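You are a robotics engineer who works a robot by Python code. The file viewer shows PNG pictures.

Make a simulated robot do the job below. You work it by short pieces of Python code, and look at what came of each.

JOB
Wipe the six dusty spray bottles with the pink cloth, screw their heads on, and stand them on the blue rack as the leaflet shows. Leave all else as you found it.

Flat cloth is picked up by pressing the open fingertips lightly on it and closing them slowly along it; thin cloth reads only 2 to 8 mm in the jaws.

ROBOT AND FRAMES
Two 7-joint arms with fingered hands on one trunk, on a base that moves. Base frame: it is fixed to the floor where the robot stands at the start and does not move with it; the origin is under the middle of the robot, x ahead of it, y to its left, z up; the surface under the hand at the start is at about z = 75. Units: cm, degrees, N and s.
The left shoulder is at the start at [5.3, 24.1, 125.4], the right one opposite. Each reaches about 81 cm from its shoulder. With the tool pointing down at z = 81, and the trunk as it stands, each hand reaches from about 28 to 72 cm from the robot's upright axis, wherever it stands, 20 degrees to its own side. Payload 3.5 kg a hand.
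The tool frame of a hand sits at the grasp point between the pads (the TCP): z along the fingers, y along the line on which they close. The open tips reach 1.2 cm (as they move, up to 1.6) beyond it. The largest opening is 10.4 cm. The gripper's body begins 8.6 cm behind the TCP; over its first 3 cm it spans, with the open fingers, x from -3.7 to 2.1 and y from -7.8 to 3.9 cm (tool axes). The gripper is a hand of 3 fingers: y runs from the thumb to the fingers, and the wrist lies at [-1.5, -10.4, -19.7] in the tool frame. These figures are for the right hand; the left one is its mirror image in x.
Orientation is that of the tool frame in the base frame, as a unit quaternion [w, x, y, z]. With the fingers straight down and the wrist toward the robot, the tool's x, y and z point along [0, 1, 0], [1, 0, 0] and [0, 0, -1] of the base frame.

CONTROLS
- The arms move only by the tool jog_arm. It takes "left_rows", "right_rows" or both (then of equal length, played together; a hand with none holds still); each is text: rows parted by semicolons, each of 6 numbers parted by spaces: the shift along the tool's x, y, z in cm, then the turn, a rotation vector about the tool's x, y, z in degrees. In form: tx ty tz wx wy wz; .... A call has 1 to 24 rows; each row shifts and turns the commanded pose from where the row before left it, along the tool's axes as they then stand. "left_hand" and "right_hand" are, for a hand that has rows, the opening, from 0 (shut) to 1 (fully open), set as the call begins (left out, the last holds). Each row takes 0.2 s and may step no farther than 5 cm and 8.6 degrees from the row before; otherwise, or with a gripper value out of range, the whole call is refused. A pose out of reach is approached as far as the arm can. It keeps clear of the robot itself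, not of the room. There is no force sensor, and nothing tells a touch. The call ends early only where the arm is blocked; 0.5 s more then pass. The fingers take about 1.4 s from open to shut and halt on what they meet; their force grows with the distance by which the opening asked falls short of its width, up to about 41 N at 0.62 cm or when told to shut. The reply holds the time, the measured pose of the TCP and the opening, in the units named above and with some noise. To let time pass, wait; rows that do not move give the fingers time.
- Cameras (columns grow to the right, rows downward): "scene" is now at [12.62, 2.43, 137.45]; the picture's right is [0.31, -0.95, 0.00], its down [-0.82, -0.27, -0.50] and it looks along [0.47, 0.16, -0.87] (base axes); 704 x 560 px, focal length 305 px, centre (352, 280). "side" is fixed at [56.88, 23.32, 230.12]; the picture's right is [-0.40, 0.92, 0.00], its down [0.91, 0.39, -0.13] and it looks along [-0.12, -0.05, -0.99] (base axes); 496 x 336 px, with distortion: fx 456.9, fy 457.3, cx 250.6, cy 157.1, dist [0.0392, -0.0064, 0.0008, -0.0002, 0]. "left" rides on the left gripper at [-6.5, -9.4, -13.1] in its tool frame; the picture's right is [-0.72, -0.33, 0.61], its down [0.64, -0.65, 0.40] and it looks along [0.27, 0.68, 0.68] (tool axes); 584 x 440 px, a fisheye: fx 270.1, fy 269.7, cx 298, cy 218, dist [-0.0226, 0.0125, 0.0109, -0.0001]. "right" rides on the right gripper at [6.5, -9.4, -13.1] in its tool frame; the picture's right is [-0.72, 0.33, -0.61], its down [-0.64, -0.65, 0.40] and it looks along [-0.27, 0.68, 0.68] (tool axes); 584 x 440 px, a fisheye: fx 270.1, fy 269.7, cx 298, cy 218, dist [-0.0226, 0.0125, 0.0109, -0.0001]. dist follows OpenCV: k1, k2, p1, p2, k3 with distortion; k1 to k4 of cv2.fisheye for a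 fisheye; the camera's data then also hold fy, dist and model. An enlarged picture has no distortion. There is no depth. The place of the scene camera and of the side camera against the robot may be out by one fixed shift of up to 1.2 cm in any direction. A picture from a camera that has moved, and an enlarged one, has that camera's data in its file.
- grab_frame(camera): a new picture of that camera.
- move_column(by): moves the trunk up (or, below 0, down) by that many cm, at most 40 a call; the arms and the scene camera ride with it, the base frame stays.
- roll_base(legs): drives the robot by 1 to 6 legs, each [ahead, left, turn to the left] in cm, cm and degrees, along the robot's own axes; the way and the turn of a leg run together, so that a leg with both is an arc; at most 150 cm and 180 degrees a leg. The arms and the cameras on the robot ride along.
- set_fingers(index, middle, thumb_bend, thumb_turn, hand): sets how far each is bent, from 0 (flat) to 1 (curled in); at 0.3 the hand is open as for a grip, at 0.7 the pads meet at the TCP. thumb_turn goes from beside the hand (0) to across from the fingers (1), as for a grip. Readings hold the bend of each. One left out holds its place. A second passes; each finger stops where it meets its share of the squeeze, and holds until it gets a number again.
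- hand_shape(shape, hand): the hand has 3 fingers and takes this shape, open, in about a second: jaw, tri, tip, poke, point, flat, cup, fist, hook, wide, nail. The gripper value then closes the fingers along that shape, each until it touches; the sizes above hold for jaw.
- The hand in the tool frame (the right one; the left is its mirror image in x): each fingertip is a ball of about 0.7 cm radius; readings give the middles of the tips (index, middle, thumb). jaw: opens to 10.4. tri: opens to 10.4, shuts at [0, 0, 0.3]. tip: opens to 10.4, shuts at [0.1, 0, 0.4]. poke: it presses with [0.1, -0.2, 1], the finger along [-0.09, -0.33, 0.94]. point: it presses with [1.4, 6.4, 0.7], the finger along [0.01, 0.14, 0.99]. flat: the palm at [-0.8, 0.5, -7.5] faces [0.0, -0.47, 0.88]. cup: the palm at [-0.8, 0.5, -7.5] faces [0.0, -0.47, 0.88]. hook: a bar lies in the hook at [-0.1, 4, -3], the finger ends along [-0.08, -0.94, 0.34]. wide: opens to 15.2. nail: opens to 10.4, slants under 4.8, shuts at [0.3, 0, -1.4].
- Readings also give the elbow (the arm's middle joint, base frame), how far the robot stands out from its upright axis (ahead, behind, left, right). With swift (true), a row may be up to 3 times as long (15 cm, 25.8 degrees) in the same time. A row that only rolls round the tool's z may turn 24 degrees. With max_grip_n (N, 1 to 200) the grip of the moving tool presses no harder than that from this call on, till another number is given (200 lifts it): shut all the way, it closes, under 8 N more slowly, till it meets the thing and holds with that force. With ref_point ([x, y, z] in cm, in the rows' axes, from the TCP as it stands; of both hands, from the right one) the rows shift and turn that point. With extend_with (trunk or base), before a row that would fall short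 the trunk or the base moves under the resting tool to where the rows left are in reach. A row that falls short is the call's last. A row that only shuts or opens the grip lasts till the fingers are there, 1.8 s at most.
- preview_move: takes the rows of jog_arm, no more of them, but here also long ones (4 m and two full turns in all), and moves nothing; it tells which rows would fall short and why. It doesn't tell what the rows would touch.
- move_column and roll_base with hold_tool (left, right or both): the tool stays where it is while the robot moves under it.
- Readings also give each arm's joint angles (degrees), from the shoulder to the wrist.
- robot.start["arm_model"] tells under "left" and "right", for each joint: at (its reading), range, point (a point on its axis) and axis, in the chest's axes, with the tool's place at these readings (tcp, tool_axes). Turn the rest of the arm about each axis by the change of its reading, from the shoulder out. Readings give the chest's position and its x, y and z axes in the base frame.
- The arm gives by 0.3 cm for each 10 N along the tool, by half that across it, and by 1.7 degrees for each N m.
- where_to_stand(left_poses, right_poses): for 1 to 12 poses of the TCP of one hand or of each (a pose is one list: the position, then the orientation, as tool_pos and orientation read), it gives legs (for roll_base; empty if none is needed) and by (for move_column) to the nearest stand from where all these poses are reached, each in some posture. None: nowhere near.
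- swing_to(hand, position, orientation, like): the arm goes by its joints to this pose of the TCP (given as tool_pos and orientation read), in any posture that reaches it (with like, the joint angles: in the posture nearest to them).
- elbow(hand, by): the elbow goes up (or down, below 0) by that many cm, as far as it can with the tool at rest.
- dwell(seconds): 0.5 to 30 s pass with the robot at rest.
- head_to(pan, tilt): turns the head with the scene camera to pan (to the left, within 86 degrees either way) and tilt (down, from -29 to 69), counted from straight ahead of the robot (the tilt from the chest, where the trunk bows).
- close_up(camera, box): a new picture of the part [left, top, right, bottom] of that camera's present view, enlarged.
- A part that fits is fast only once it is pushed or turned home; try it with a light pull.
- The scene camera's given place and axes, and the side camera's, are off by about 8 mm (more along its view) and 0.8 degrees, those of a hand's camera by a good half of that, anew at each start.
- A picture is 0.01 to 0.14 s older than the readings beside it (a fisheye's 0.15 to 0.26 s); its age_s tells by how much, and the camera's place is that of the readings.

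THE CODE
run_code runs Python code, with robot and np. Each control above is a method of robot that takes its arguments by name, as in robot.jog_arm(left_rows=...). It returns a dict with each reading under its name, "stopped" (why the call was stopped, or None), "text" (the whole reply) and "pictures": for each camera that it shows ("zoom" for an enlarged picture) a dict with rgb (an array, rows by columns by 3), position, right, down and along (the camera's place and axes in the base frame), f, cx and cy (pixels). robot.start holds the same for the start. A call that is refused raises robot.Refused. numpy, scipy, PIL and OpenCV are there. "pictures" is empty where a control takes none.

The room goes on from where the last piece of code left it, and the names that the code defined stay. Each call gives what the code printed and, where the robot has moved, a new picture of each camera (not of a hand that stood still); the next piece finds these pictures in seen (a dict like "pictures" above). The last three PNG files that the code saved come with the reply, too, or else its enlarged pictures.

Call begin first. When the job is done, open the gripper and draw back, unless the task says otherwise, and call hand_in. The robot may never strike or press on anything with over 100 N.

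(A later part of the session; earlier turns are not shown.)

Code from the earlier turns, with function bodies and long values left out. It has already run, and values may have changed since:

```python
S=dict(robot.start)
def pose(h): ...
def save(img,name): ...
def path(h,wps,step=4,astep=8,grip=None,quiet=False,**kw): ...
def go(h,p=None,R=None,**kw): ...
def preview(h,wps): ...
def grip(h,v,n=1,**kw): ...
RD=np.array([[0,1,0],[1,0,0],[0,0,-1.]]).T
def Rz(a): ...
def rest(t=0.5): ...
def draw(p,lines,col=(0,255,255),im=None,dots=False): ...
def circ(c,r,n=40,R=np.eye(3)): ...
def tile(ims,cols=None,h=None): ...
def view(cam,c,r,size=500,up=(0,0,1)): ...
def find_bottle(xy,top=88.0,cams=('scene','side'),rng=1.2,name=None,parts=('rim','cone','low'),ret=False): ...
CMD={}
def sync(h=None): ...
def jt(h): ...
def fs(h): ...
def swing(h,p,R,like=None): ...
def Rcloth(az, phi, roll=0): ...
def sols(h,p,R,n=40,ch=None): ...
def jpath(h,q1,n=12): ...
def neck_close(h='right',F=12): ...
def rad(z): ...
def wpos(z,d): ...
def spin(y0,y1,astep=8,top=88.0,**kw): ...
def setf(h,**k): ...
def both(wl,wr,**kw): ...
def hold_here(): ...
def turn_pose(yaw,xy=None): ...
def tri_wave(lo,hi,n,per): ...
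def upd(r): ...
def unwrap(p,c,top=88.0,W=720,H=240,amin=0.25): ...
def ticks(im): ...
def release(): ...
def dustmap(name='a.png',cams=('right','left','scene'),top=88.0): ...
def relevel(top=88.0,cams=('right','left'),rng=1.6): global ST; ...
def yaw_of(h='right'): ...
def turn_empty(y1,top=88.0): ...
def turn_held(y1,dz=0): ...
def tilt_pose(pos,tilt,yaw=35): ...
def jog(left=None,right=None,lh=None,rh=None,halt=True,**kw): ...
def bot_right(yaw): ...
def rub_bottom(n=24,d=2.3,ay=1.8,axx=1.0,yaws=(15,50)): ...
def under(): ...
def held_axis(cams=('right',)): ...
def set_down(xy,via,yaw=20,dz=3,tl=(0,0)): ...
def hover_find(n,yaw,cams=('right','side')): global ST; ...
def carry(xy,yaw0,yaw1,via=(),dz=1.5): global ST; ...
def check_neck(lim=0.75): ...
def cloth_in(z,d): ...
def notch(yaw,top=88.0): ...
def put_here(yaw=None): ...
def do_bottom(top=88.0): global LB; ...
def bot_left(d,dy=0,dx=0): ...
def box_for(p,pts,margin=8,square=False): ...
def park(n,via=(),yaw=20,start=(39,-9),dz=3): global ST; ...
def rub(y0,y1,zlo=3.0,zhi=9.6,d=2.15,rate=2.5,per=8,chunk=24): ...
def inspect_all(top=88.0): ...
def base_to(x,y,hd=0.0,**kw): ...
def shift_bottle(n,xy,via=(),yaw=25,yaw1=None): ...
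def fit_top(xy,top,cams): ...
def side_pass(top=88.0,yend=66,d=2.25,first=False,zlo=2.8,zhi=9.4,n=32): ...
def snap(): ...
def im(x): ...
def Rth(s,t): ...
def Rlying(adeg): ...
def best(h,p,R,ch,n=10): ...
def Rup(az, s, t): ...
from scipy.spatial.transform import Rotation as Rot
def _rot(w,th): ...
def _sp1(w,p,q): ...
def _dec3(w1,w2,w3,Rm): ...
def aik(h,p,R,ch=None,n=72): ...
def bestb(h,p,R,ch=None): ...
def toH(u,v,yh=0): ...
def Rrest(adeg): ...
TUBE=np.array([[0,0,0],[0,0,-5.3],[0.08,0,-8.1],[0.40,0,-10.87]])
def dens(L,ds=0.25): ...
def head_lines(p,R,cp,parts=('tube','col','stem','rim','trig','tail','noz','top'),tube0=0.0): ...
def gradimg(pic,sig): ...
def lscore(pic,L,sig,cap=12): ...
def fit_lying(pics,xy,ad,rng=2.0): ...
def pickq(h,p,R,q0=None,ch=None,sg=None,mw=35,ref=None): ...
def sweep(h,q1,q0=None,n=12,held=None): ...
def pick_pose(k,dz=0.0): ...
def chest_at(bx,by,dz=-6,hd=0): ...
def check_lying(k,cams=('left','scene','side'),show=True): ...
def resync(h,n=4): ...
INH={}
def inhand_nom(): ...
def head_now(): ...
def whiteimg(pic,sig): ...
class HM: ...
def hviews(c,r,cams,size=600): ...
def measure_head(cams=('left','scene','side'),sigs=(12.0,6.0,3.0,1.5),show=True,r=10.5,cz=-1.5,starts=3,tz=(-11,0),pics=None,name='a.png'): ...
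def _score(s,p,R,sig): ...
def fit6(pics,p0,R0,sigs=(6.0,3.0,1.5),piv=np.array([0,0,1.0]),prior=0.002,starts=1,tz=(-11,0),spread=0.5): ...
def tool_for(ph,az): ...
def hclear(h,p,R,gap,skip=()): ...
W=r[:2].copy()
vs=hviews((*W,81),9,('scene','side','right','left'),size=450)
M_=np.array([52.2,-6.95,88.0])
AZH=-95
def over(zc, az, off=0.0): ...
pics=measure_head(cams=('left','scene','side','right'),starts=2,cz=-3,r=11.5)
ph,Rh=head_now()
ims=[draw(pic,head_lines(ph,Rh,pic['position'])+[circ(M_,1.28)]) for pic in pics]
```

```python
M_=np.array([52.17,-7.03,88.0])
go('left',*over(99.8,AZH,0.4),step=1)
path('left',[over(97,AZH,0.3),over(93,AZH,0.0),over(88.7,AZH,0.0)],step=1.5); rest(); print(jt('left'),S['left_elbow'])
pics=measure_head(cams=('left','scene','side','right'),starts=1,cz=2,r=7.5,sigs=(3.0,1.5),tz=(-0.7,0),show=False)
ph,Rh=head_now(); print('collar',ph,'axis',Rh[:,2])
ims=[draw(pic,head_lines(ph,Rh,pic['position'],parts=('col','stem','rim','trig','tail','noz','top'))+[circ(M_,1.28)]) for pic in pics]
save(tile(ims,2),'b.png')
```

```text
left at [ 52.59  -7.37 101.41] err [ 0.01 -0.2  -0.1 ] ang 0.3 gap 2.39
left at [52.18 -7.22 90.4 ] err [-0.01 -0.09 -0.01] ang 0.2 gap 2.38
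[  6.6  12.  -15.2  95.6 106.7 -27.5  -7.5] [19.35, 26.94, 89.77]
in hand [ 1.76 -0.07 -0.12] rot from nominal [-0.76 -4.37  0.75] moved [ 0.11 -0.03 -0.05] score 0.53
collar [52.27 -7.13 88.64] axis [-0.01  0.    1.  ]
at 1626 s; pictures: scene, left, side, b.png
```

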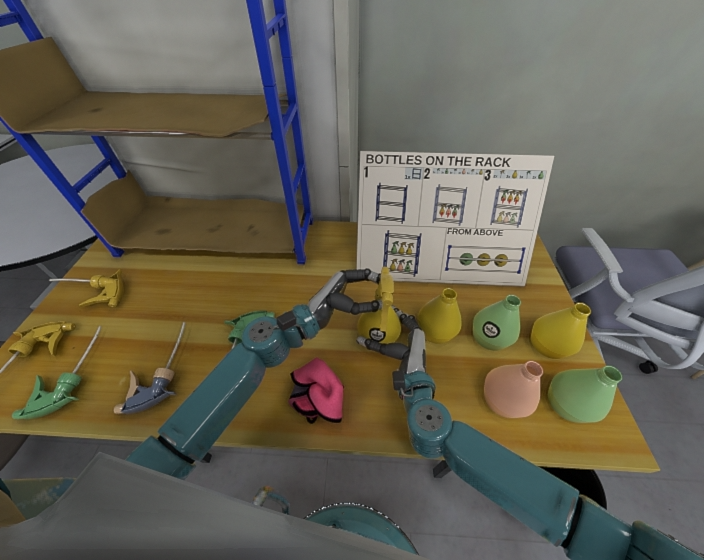

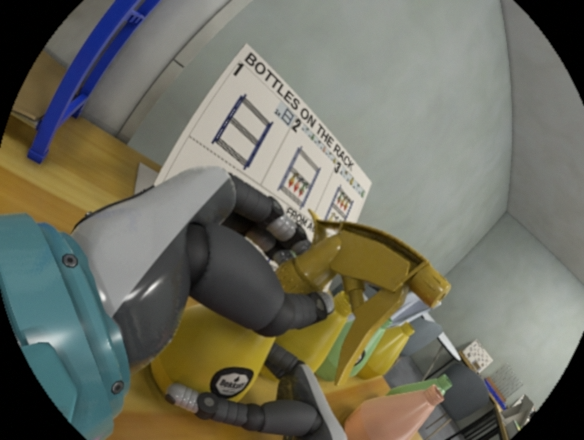

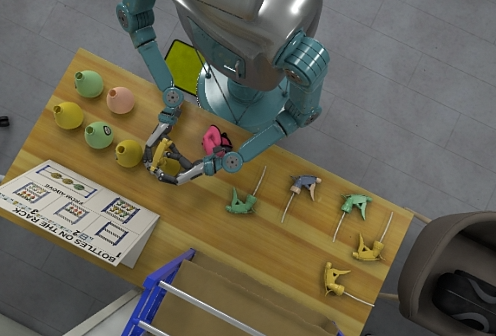

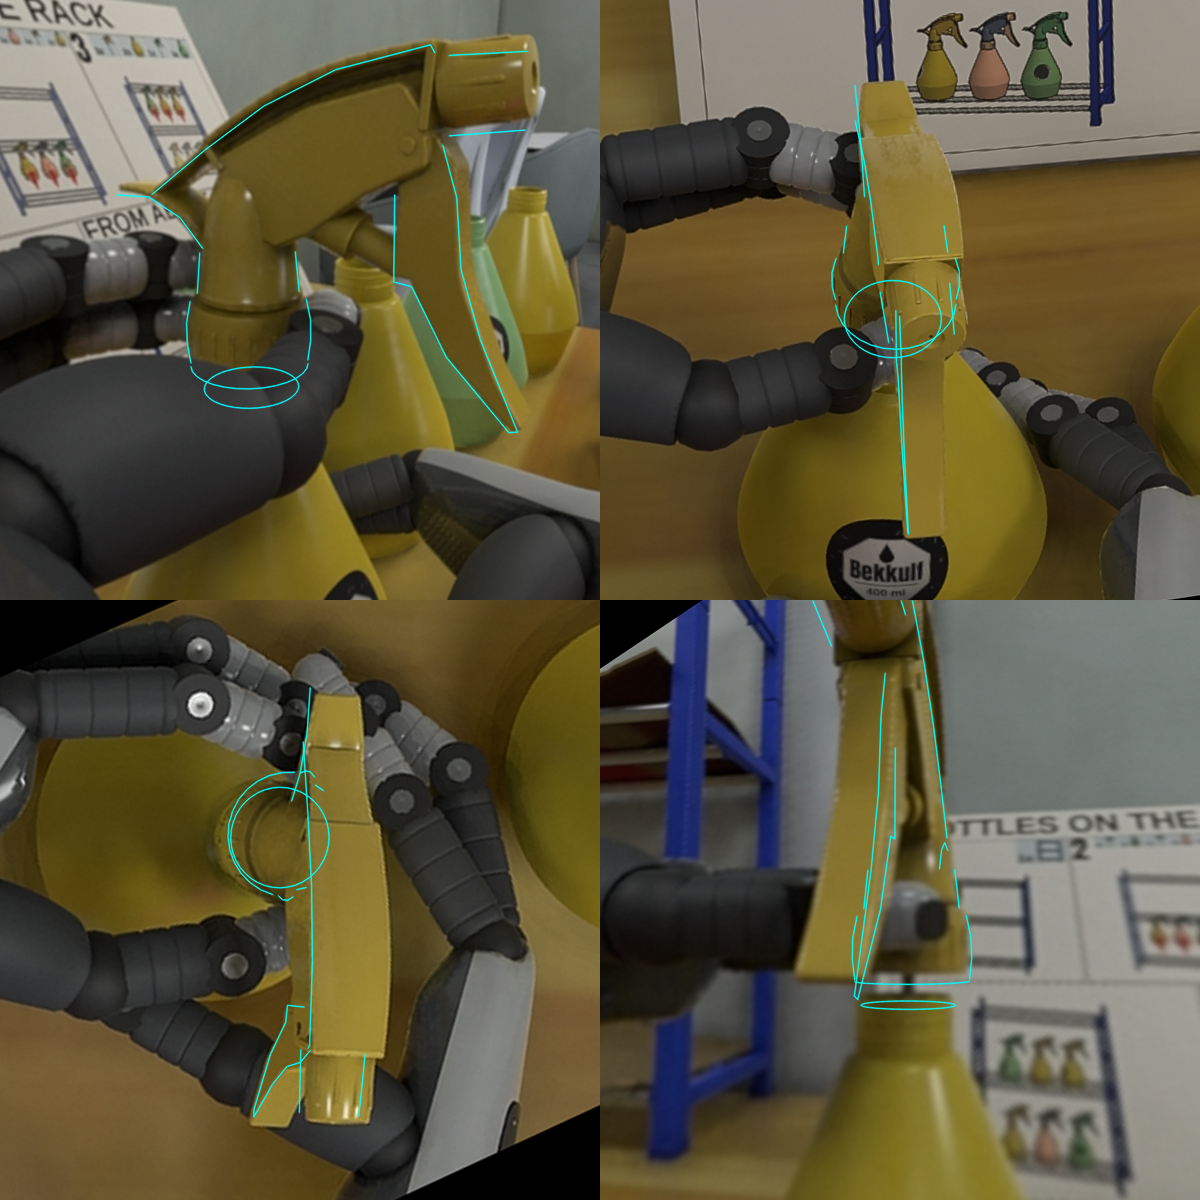

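```python
INH['p']=(INH['p']+np.array([1.69,-0.18,-0.13]))/2
ims=[]
def neckview(size=450): return view('right',M_+[0,0,0.3],4,size=size)['rgb']
for zc in (88.3,87.9,87.5,87.1):
    go('left',*over(zc,AZH),step=0.4,quiet=True); rest()
    print(zc,pose('left')[0]-CMD['left'][0],S['left_finger_gap'],S['left_fingertips'],pose('right')[0])
    ims.append(neckview())
save(tile(ims,4),'b.png')
```

```text
88.3 [ 0.02 -0.01 -0.06] 2.38 [[-0.67, 1.67, 0.31], [1.14, 1.81, 0.42], [-0.01, -2.09, 0.29]] [52.24 -6.83 79.03]
87.9 [-0.   -0.08  0.03] 2.38 [[-0.61, 1.73, 0.36], [1.14, 1.81, 0.42], [-0.16, -2.1, 0.24]] [52.24 -6.83 79.04]
87.5 [-0.03 -0.09  0.03] 2.35 [[-0.61, 1.73, 0.36], [1.14, 1.81, 0.42], [-0.16, -2.1, 0.24]] [52.23 -6.82 79.04]
87.1 [-0.02  0.02 -0.06] 2.34 [[-0.61, 1.73, 0.36], [1.14, 1.81, 0.42], [-0.16, -2.1, 0.24]] [52.24 -6.85 79.04]
at 1631 s; pictures: scene, left, side, b.png
```

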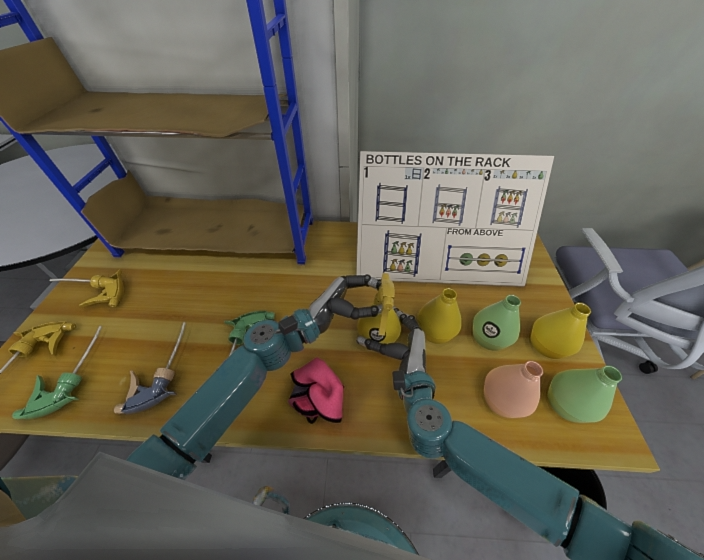

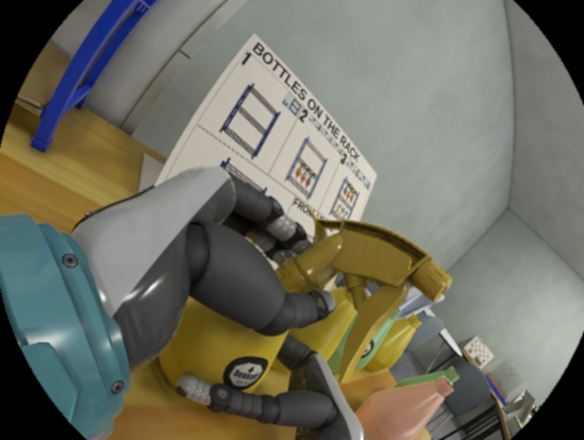

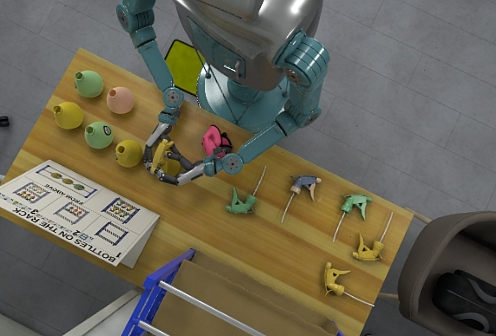

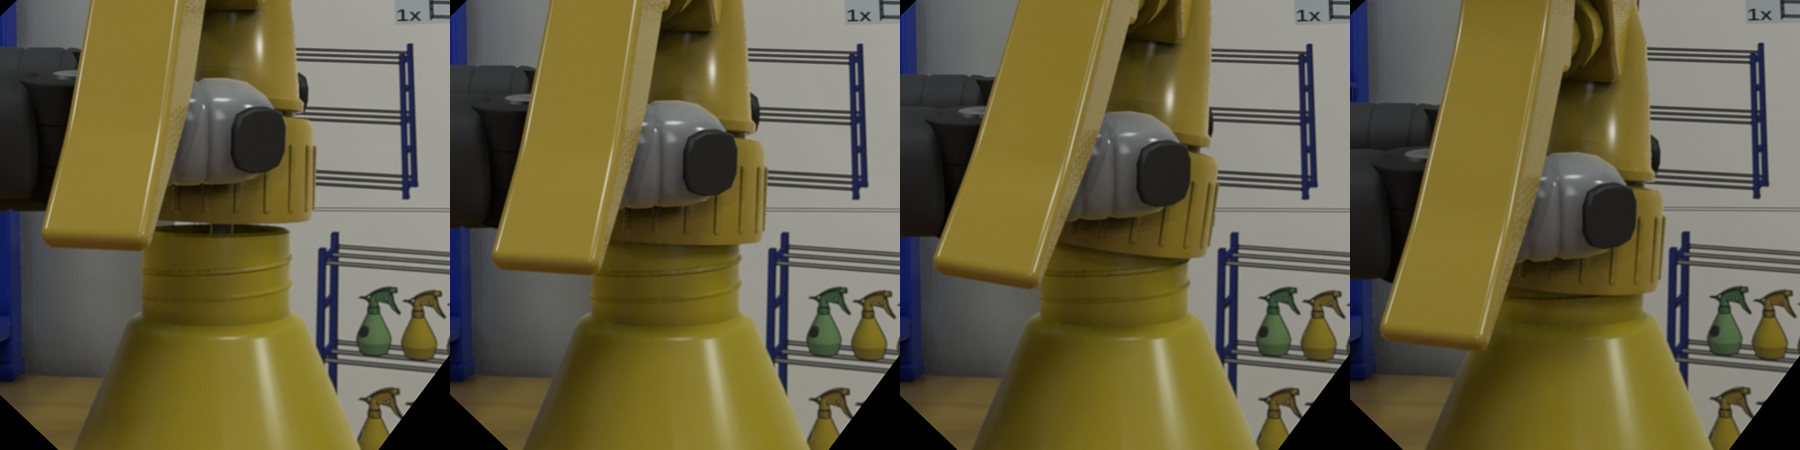

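```python
ims=[]
M_=np.array([52.17,-6.93,88.0])
for zc,az in ((86.9,AZH),(86.75,AZH),(86.75,-118),(86.7,-140)):
    go('left',*over(zc,az),step=0.4,astep=4,quiet=True); rest()
    print(zc,az,pose('left')[0]-CMD['left'][0],S['left_finger_gap'],S['left_fingertips'],pose('right')[0],jt('left'))
    ims.append(view('right',(52.17,-7.03,88.3),4,size=450)['rgb'])
save(tile(ims,4),'b.png')
```

```text
86.9 -95 [ 0.05 -0.06  0.14] 2.32 [[-0.61, 1.73, 0.36], [1.14, 1.81, 0.42], [-0.08, -2.17, 0.37]] [52.25 -6.85 79.03] [  7.1  12.  -15.3  91.9 111.1 -28.9 -12.6]
86.75 -95 [ 0.04 -0.05  0.27] 2.32 [[-0.61, 1.73, 0.36], [1.14, 1.81, 0.42], [-0.08, -2.17, 0.37]] [52.24 -6.84 79.03] [  7.   11.8 -15.2  91.9 111.3 -29.1 -12.9]
86.75 -118 [ 0.03 -0.06  0.23] 2.31 [[-0.61, 1.73, 0.36], [1.14, 1.81, 0.42], [-0.17, -2.1, 0.32]] [52.26 -6.86 79.18] [ 22.9  15.4 -18.1  72.4 118.1 -55.7 -13.8]
86.7 -140 [-0.11 -0.08  0.2 ] 2.28 [[-0.53, 1.64, 0.3], [1.14, 1.81, 0.42], [-0.17, -2.1, 0.32]] [52.26 -6.85 79.2 ] [ 45.1  10.5 -24.2  37.2 119.3 -84.4 -22.7]
at 1637 s; pictures: scene, left, side, b.png
```

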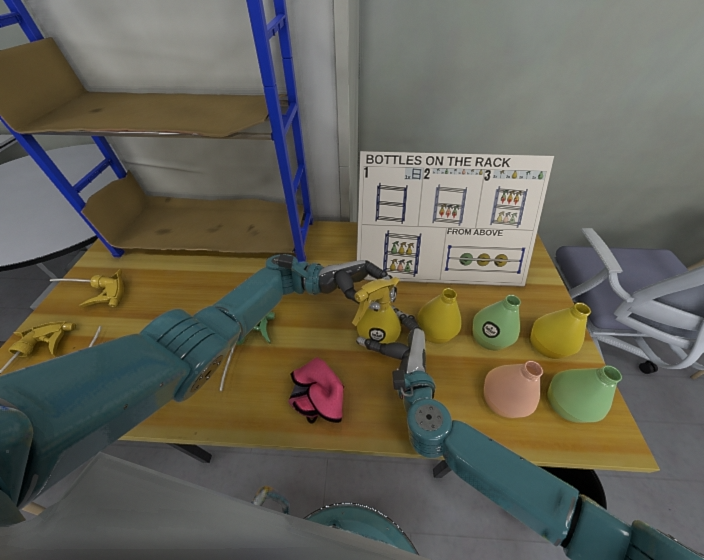

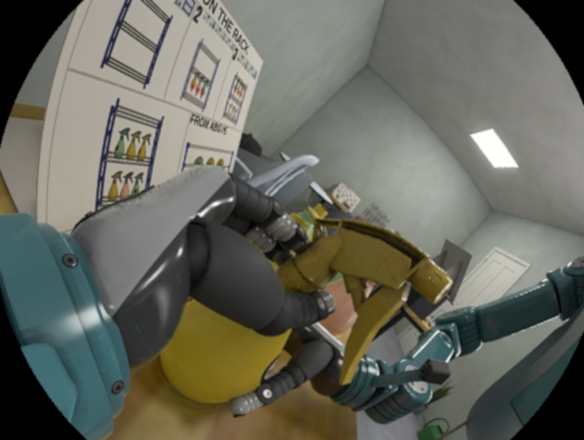

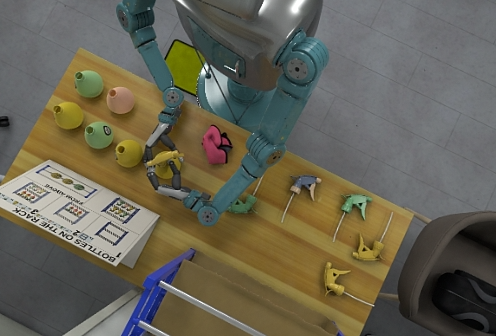

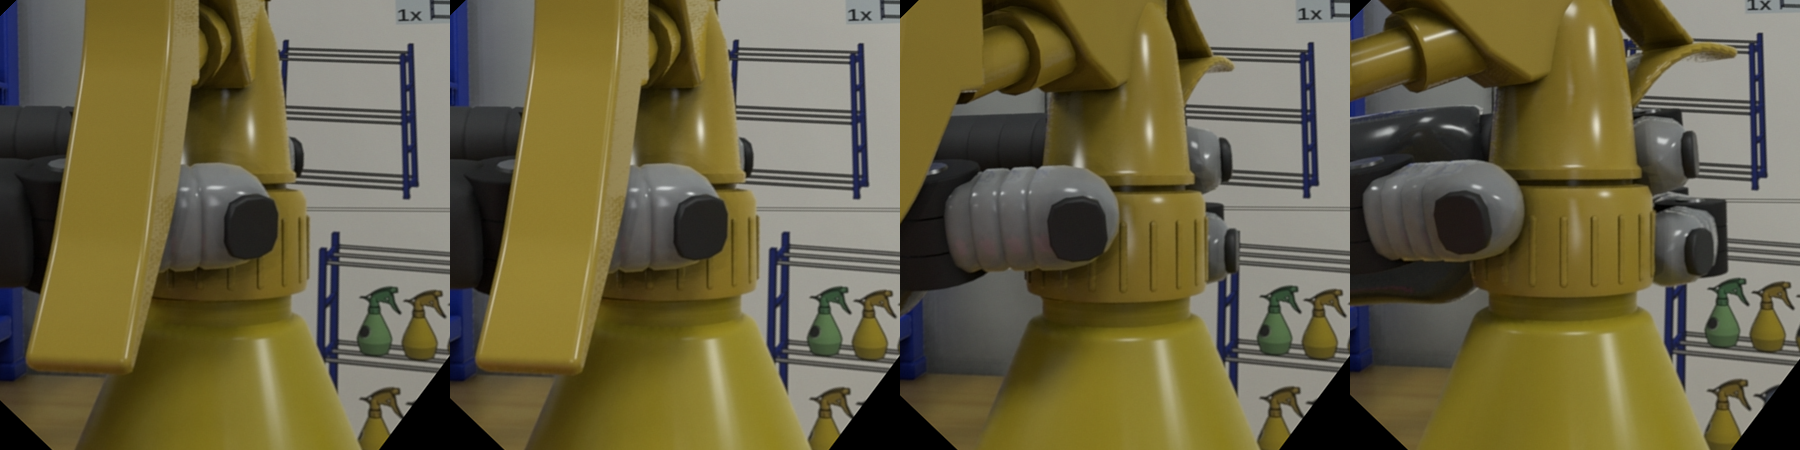

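```python
ph,Rh=head_now(); print(ph,Rh[:,0])
grip('left',0.45,1); rest()
pl,Rl=CMD['left']
path('left',[(pl-4.5*Rl[:,2]+[0,0,0.2],Rl),(pl-7*Rl[:,2]+[0,0,12],Rz(15)@Rl)],step=3); rest()
NOZ=130.0
HP=np.array([52.17,-7.0,86.95])
def fit_on(cams=('scene','side','right','left'),noz=None,scan=0,show=True,name='b.png',hp=None):
    # head sitting on a standing bottle
    hp=HP if hp is None else hp; noz=NOZ if noz is None else noz
    pics=hviews(hp+[0,0,3],8.5,cams,size=500)
    if scan:
        c=[(np.mean([HM(pc_,hp,Rz(a),(1,1)).score(hp,Rz(a),4.0) for pc_ in pics]),a) for a in np.arange(noz-scan,noz+scan+1,3.0)]
        noz=max(c)[1]
    p1,R1,sc_=fit6(pics,hp,Rz(noz),(4.0,2.0,1.5),tz=(1,1),prior=0.02)
    a=np.degrees(np.arctan2(R1[1,0],R1[0,0])); a=noz+(a-noz+180)%360-180
    print('head at',p1,'noz',round(a,1),'axis',R1[:,2],'score',round(sc_,2))
    if show: save(tile([draw(pic,head_lines(p1,R1,pic['position'],parts=('col','stem','rim','trig','tail','noz','top'))) for pic in pics],2),name)
    return p1,a,R1
r=fit_on(scan=9)
print(jt('left'),pose('left')[0])
```

```text
[52.07 -7.01 86.9 ] [-0.64  0.77 -0.01]
NOTE: ['left hand out of reach, approached as far as the arm can: row 2 (row 2: the arm is stretched; short by 1.7 cm and 0.0 degrees)']
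Traceback (most recent call last):
  File "code132", line 4, in <module>
    path('left',[(pl-4.5*Rl[:,2]+[0,0,0.2],Rl),(pl-7*Rl[:,2]+[0,0,12],Rz(15)@Rl)],step=3); rest()
    ~~~~^^^^^^^^^^^^^^^^^^^^^^^^^^^^^^^^^^^^^^^^^^^^^^^^^^^^^^^^^^^^^^^^^^^^^^^^^^^^^^^^^
  File "code4", line 38, in path
    r=jog(**{h:rows,('lh' if h=='left' else 'rh'):grip},**kw)
  File "code64", line 12, in jog
    if halt: raise Halt(sh[0])
             ^^^^^^^^^^^^^^^^^
Halt: left hand out of reach, approached as far as the arm can: row 2 (row 2: the arm is stretched; short by 1.7 cm and 0.0 degrees)
at 1639 s; pictures: scene, left, side
```

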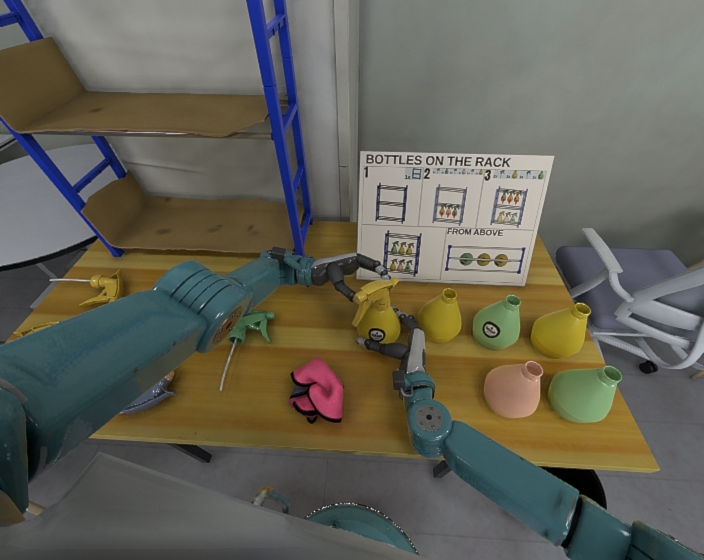

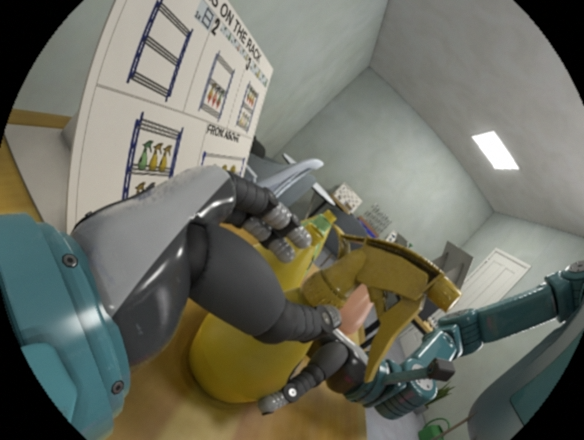

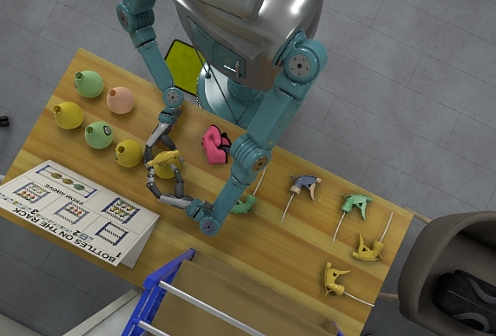

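```python
pl0=pl.copy(); p1_,R1_=pose('left'); print(p1_,jt('left'))
wps=[(pl0-4.0*Rl[:,2]+[0,0,0.2],Rz(10)@Rl),(pl0-6*(Rz(20)@Rl)[:,2]+[0,0,1],Rz(22)@Rl),(pl0-7*(Rz(20)@Rl)[:,2]+[0,0,13],Rz(25)@Rl)]
print(preview('left',wps))
path('left',wps,step=3); rest()
NOZ=130.0
HP=np.array([52.17,-7.0,86.95])
def fit_on(cams=('scene','side','right','left'),noz=None,scan=0,show=True,name='b.png',hp=None):
    # head sitting on a standing bottle
    hp=HP if hp is None else hp; noz=NOZ if noz is None else noz
    pics=hviews(hp+[0,0,3],8.5,cams,size=500)
    if scan:
        c=[(np.mean([HM(pc_,hp,Rz(a),(1,1)).score(hp,Rz(a),4.0) for pc_ in pics]),a) for a in np.arange(noz-scan,noz+scan+1,3.0)]
        noz=max(c)[1]
    p1,R1,sc_=fit6(pics,hp,Rz(noz),(4.0,2.0,1.5),tz=(1,1),prior=0.02)
    a=np.degrees(np.arctan2(R1[1,0],R1[0,0])); a=noz+(a-noz+180)%360-180
    print('head at',p1,'noz',round(a,1),'axis',R1[:,2],'score',round(sc_,2))
    if show: save(tile([draw(pic,head_lines(p1,R1,pic['position'],parts=('col','stem','rim','trig','tail','noz','top'))) for pic in pics],2),name)
    return p1,a,R1
r=fit_on(scan=9)
print(jt('left'),pose('left')[0])
```

```text
[54.26 -5.24 88.53] [ 58.2   6.8 -24.1   9.1 118.2 -93.6 -34.2]
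every row is in reach
left fingertips at the last pose, as now bent (base frame): [[58.1, -2.6, 102.2], [58.3, -2.8, 100.5], [52.7, 0.1, 101.1]]
left at [ 55.47  -1.04 101.35] err [-0.2  -0.06  0.01] ang 0.6 gap 4.62
head at [52.06 -6.75 87.  ] noz 129.9 axis [ 0.01 -0.01  1.  ] score 0.55
[ 25.7  29.7 -14.6  92.5 116.5 -50.4  10.7] [ 55.48  -1.04 101.33]
at 1642 s; pictures: scene, left, side, b.png
```

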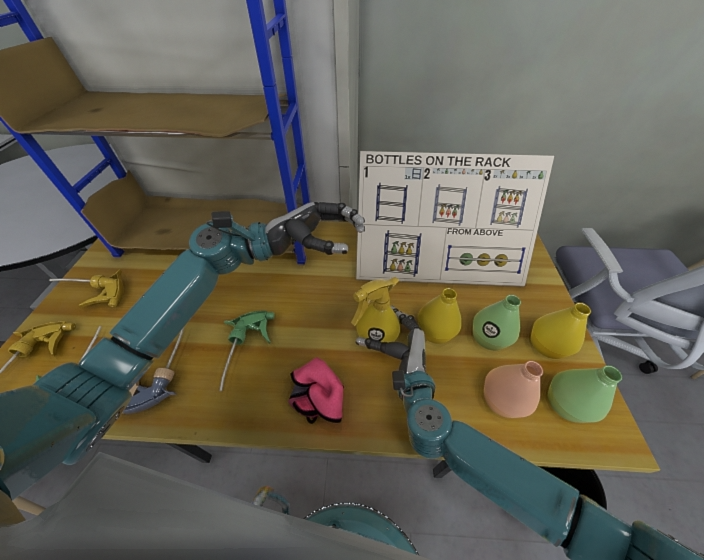

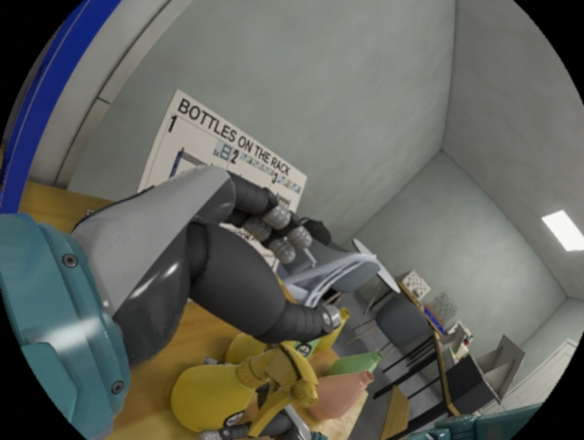

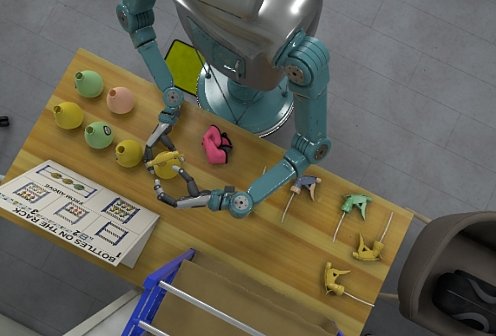

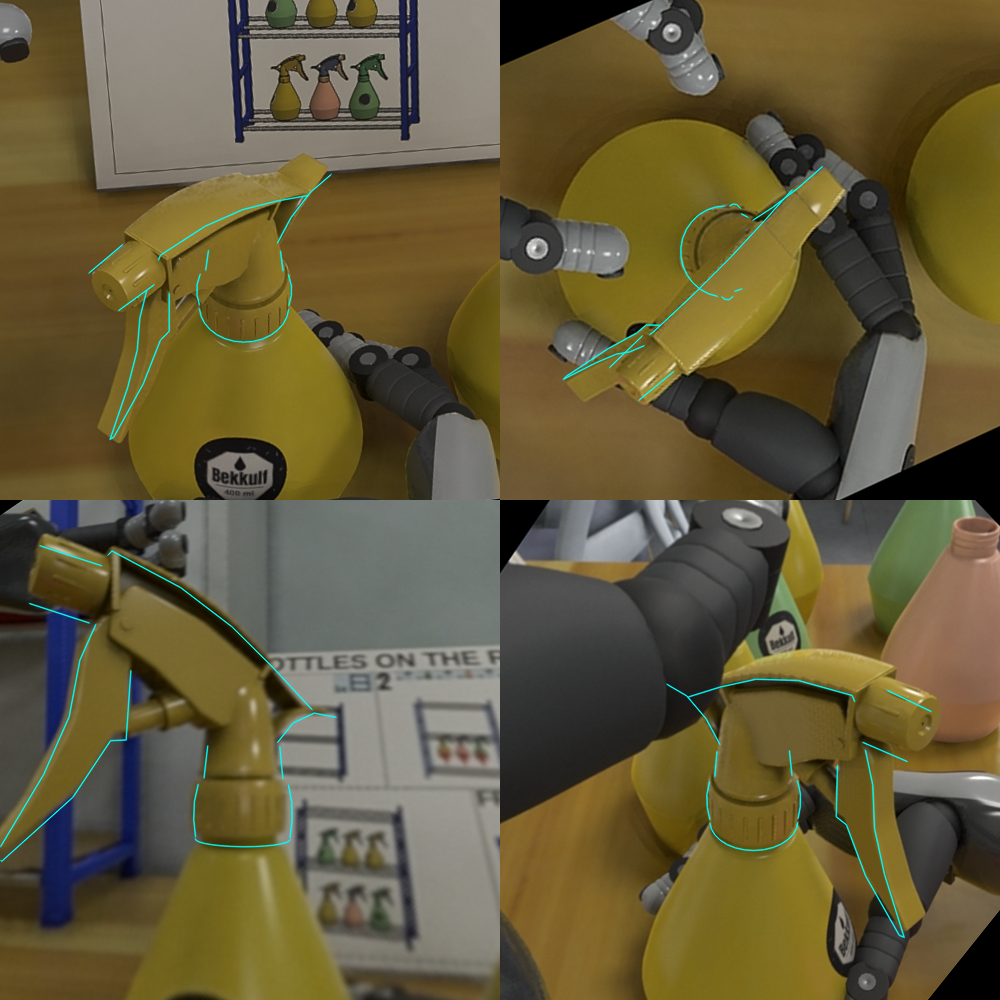

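```python
HP=np.array([52.06,-6.78,86.97]); NOZ=130.0
GX,GZ=1.8,5.0
def top_pose(noz,yaw,dz=0.0,hp=None):
    hp=HP if hp is None else hp
    return hp+Rz(noz)[:,0]*GX+[0,0,GZ+0.35+dz],Rz(yaw)@RD
print(preview('left',[((53,-2,105),CMD['left'][1]),top_pose(NOZ,-20,10),top_pose(NOZ,40,8)]))
path('left',[((53,-2,105),CMD['left'][1]),top_pose(NOZ,-20,10),top_pose(NOZ,40,7)],grip=0.42); rest()
print(jt('left'),S['left_elbow'])
print(preview('left',[top_pose(NOZ-a,40-a) for a in range(0,181,30)]))
```

```text
every row is in reach
left fingertips at the last pose, as now bent (base frame): [[53.8, -4.0, 99.9], [52.7, -2.6, 99.9], [48.7, -7.4, 100.0]]
left at [50.83 -5.48 99.22] err [-0.07 -0.08 -0.1 ] ang 0.1 gap 4.43
[ 100.9    9.5  -94.1   98.8   69.2 -115.5  139.3] [45.66, 16.49, 120.6]
every row is in reach
left fingertips at the last pose, as now bent (base frame): [[50.6, -9.4, 91.9], [51.7, -10.7, 92.0], [55.5, -6.2, 92.0]]
at 1648 s; pictures: scene, left, side
```

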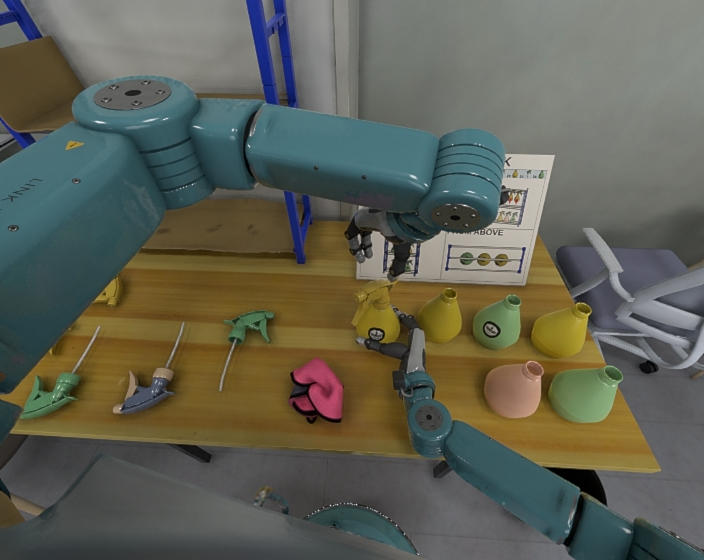

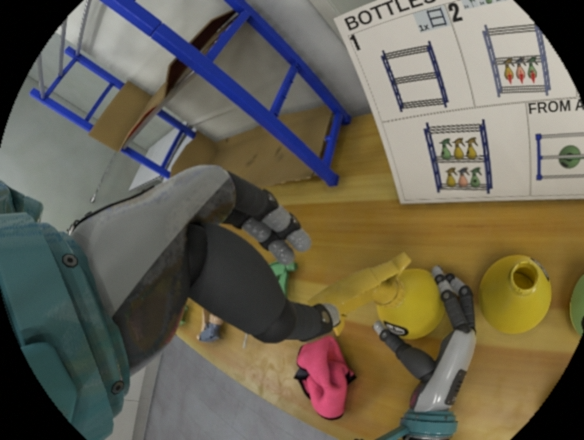

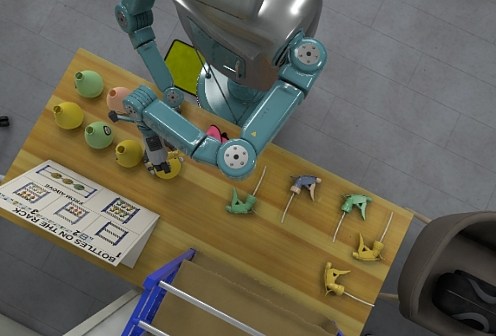

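```python
go('left',*top_pose(NOZ,40,0),step=2); rest(); print(jt('left'))
grip('left',0.0,2,max_grip_n=25); rest()
def wv(size=360): return view('right',(52.1,-6.9,86.5),6.5,size=size)['rgb']
def yaw_err(h='left'):
    return np.degrees(Rot.from_matrix(pose(h)[1]@CMD[h][1].T).as_rotvec())
def stat(tag=''):
    print(tag,'dp',pose('left')[0]-CMD['left'][0],'drot',yaw_err(),'gap',S['left_finger_gap'],np.array(S['left_fingertips'])[:,:2].ravel(),'| R',pose('right')[0],S['right_finger_gap'])
stat('0'); ims=[wv()]
for a in (20,45,70,90):
    path('left',[top_pose(NOZ-b,40-b) for b in np.linspace(a-20,a,4)[1:]],astep=7,quiet=True); rest(); stat(a); ims.append(wv())
save(tile(ims,5),'b.png')
```

```text
left at [50.99 -5.27 92.21] err [ 0.09  0.13 -0.11] ang 0.1 gap 4.43
[  98.6    7.6 -105.3   96.6   67.4 -105.1  143.8]
0 dp [-0.1   0.06  0.03] drot [ 0.06 -0.15 -0.16] gap 0.71 [-0.84  0.98  1.19  1.11  0.01 -1.37] | R [52.18 -6.79 79.04] 9.19
20 dp [-0.02 -0.05  0.02] drot [ 0.12 -0.23 -0.05] gap 0.7 [-0.84  0.98  1.19  1.11  0.01 -1.37] | R [52.16 -6.76 79.05] 9.19
45 dp [-0.24  0.11 -0.14] drot [ 0.06 -0.41  0.06] gap 0.71 [-0.59  1.07  1.19  1.11  0.01 -1.37] | R [52.18 -6.74 79.03] 9.19
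70 dp [ 0.09  0.05 -0.09] drot [ 0.07 -0.35 -0.16] gap 0.7 [-0.59  1.07  1.08  1.12  0.01 -1.37] | R [52.19 -6.72 79.02] 9.19
90 dp [-0.19 -0.07 -0.11] drot [ 0.15 -0.07 -0.12] gap 0.7 [-0.59  1.07  1.08  1.12  0.01 -1.37] | R [52.2  -6.72 79.03] 9.19
at 1658 s; pictures: scene, left, side, b.png
```

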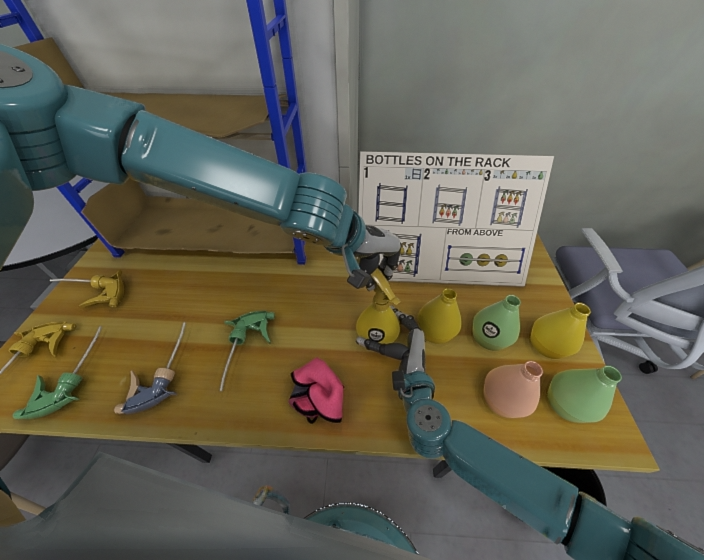

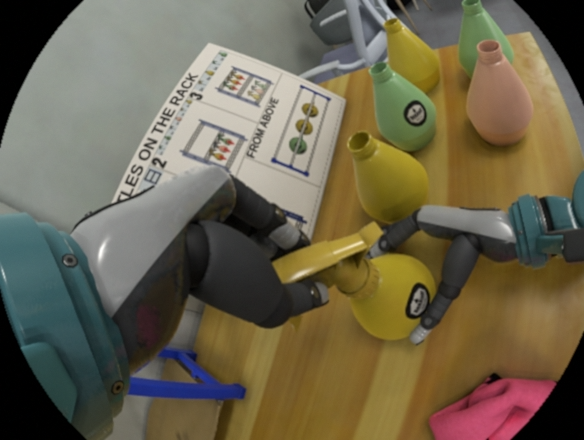

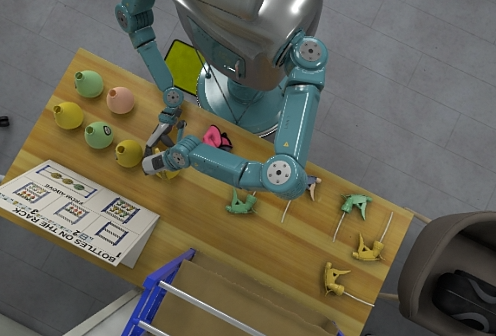

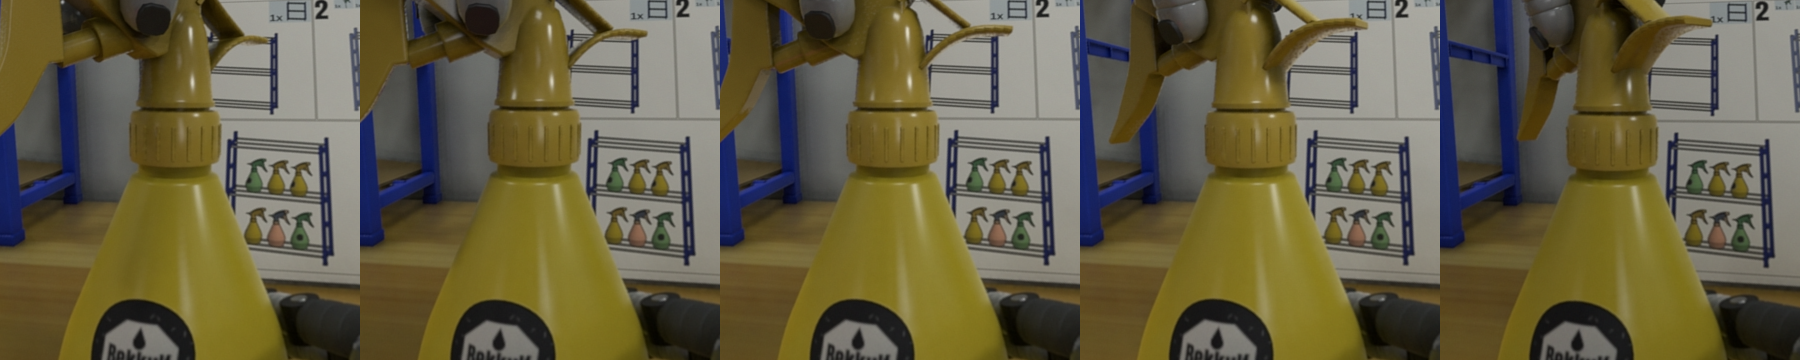

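```python
def gv(size=400): return view('right',(52.1,-6.8,87.2),2.5,size=size)['rgb']
ims=[gv()]; im2=[wv(400)]
for a0,a in ((90,120),(120,150),(150,180)):
    path('left',[top_pose(NOZ-b,40-b) for b in np.linspace(a0,a,6)[1:]],astep=7,quiet=True); rest(); stat(a); ims.append(gv()); im2.append(wv(400))
save(tile(ims+im2,4),'b.png'); print(jt('left'))
```

```text
120 dp [-0.13 -0.01 -0.08] drot [ 0.    0.   -0.24] gap 0.7 [-0.59  1.07  1.08  1.12 -0.03 -1.29] | R [52.21 -6.74 79.03] 9.18
150 dp [-0.07 -0.01 -0.24] drot [-0.07  0.25  0.08] gap 0.66 [-0.59  1.07  1.08  1.12  0.   -1.29] | R [52.25 -6.78 79.07] 9.18
180 dp [-0.11 -0.   -0.18] drot [ 0.04  0.36 -0.05] gap 0.66 [-0.59  1.07  1.08  1.12  0.   -1.29] | R [52.27 -6.8  79.1 ] 9.17
[ 91.7  15.3 -94.9  59.9 125.9 -77.4 -87.1]
at 1664 s; pictures: scene, left, side, b.png
```

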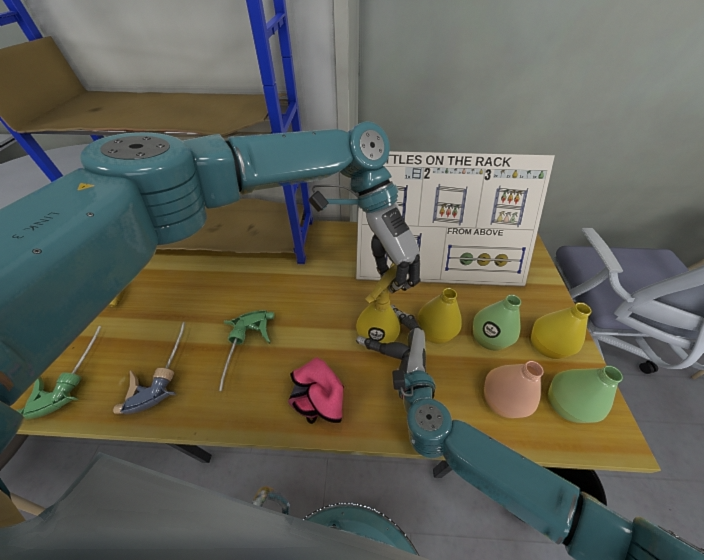

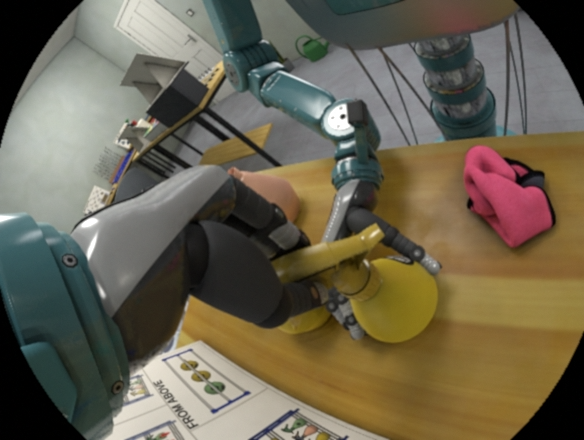

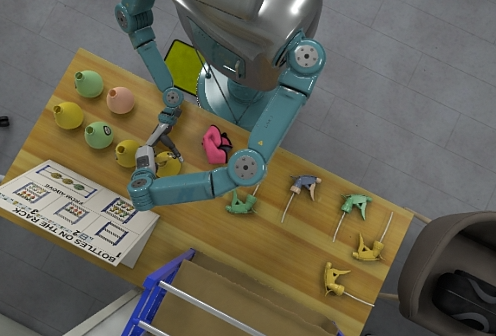

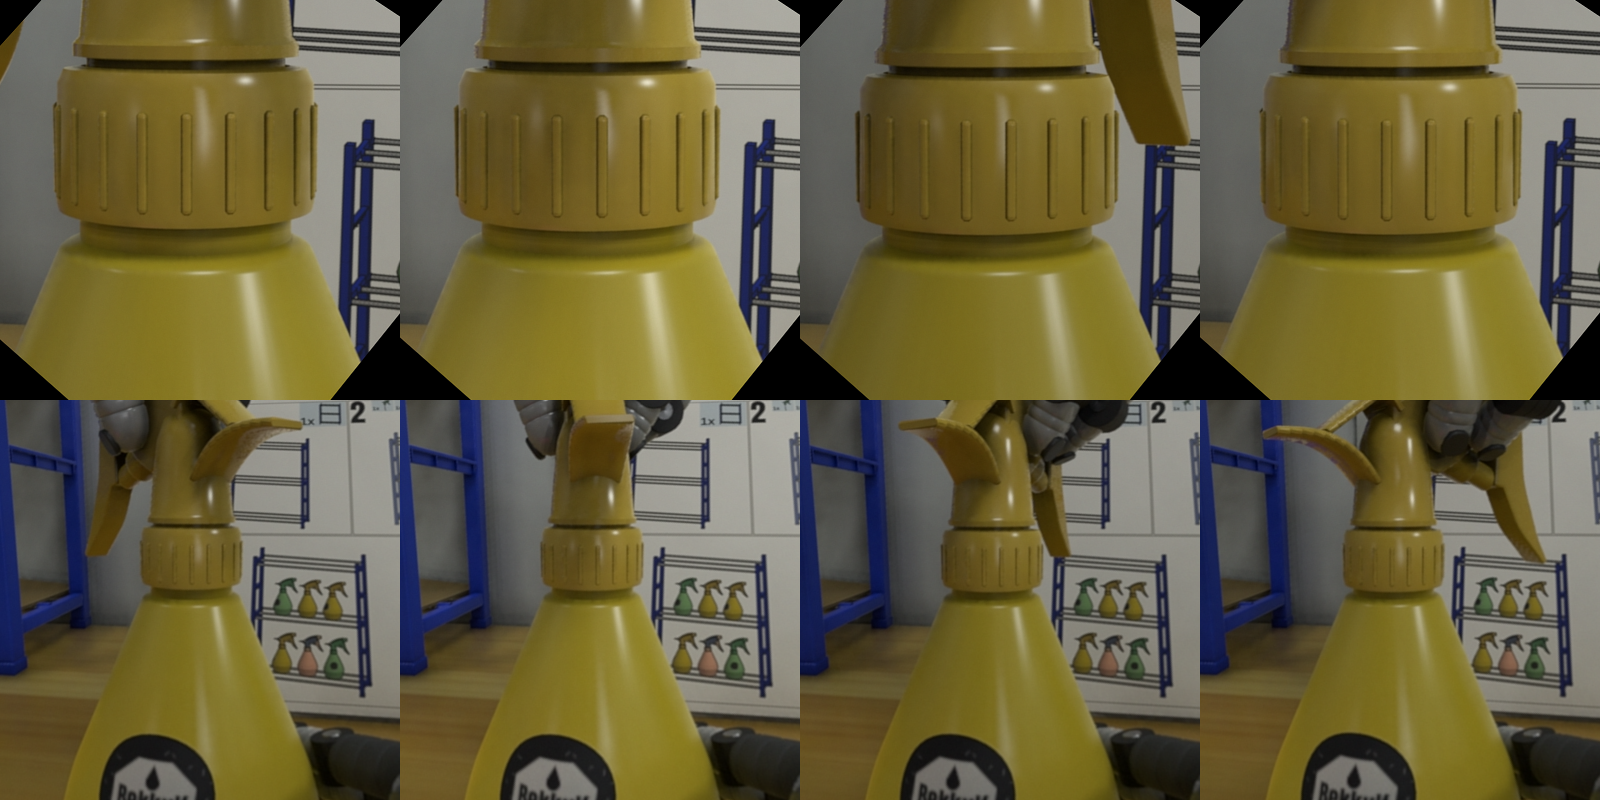

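```python
NOZ-=180; HP[2]-=0.17; PITCH=0.35
def regrip(yaw0,yaw1,noz):
    grip('left',0.42,1)
    n=max(2,int(abs(yaw1-yaw0)/30)+1)
    path('left',[top_pose(noz,yaw0,4.5)]+[top_pose(noz,y,4.5) for y in np.linspace(yaw0,yaw1,n)[1:]]+[top_pose(noz,yaw1,4.5)],quiet=True)
    rest()
regrip(-140,40,NOZ)
r=fit_on(show=False); print(jt('left'))
go('left',*top_pose(NOZ,40,0),step=2); grip('left',0.0,2,max_grip_n=25); rest()
def stroke(a0,a1,yaw0=40):
    n=max(2,int(abs(a1-a0)/7)+1)
    path('left',[top_pose(NOZ-b,yaw0-b,-PITCH*b/360) for b in np.linspace(a0,a1,n+1)[1:]],astep=8,quiet=True); rest(); stat(a1)
stat(0); ims=[gv()]; im2=[wv(400)]
for a0,a in ((0,30),(30,60),(60,90)):
    stroke(a0,a); ims.append(gv()); im2.append(wv(400))
    if S['left_finger_gap']>0.9 or abs(yaw_err()[2])>0.7: break
save(tile(ims+im2,len(ims)),'b.png'); print(jt('left'))
```

```text
head at [51.92 -6.68 86.89] noz -47.9 axis [-0.01 -0.02  1.  ] score 0.4
[ 112.2    0.9 -112.9   87.8   81.2  -96.4  138.9]
left at [53.15 -8.11 92.08] err [-0.07  0.05 -0.07] ang 0.3 gap 4.44
0 dp [-0.05  0.09 -0.05] drot [ 0.15  0.06 -0.31] gap 0.98 [-0.81  1.23  0.99  1.14 -0.02 -1.21] | R [52.18 -6.86 79.07] 9.17
30 dp [-0.14  0.03 -0.05] drot [ 0.35 -0.29 -0.18] gap 0.97 [-0.81  1.23  0.99  1.14 -0.13 -1.29] | R [52.19 -6.87 79.07] 9.17
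[ 109.     7.3 -117.   101.3   63.3  -82.4  124.8]
at 1679 s; pictures: scene, left, side, b.png
```

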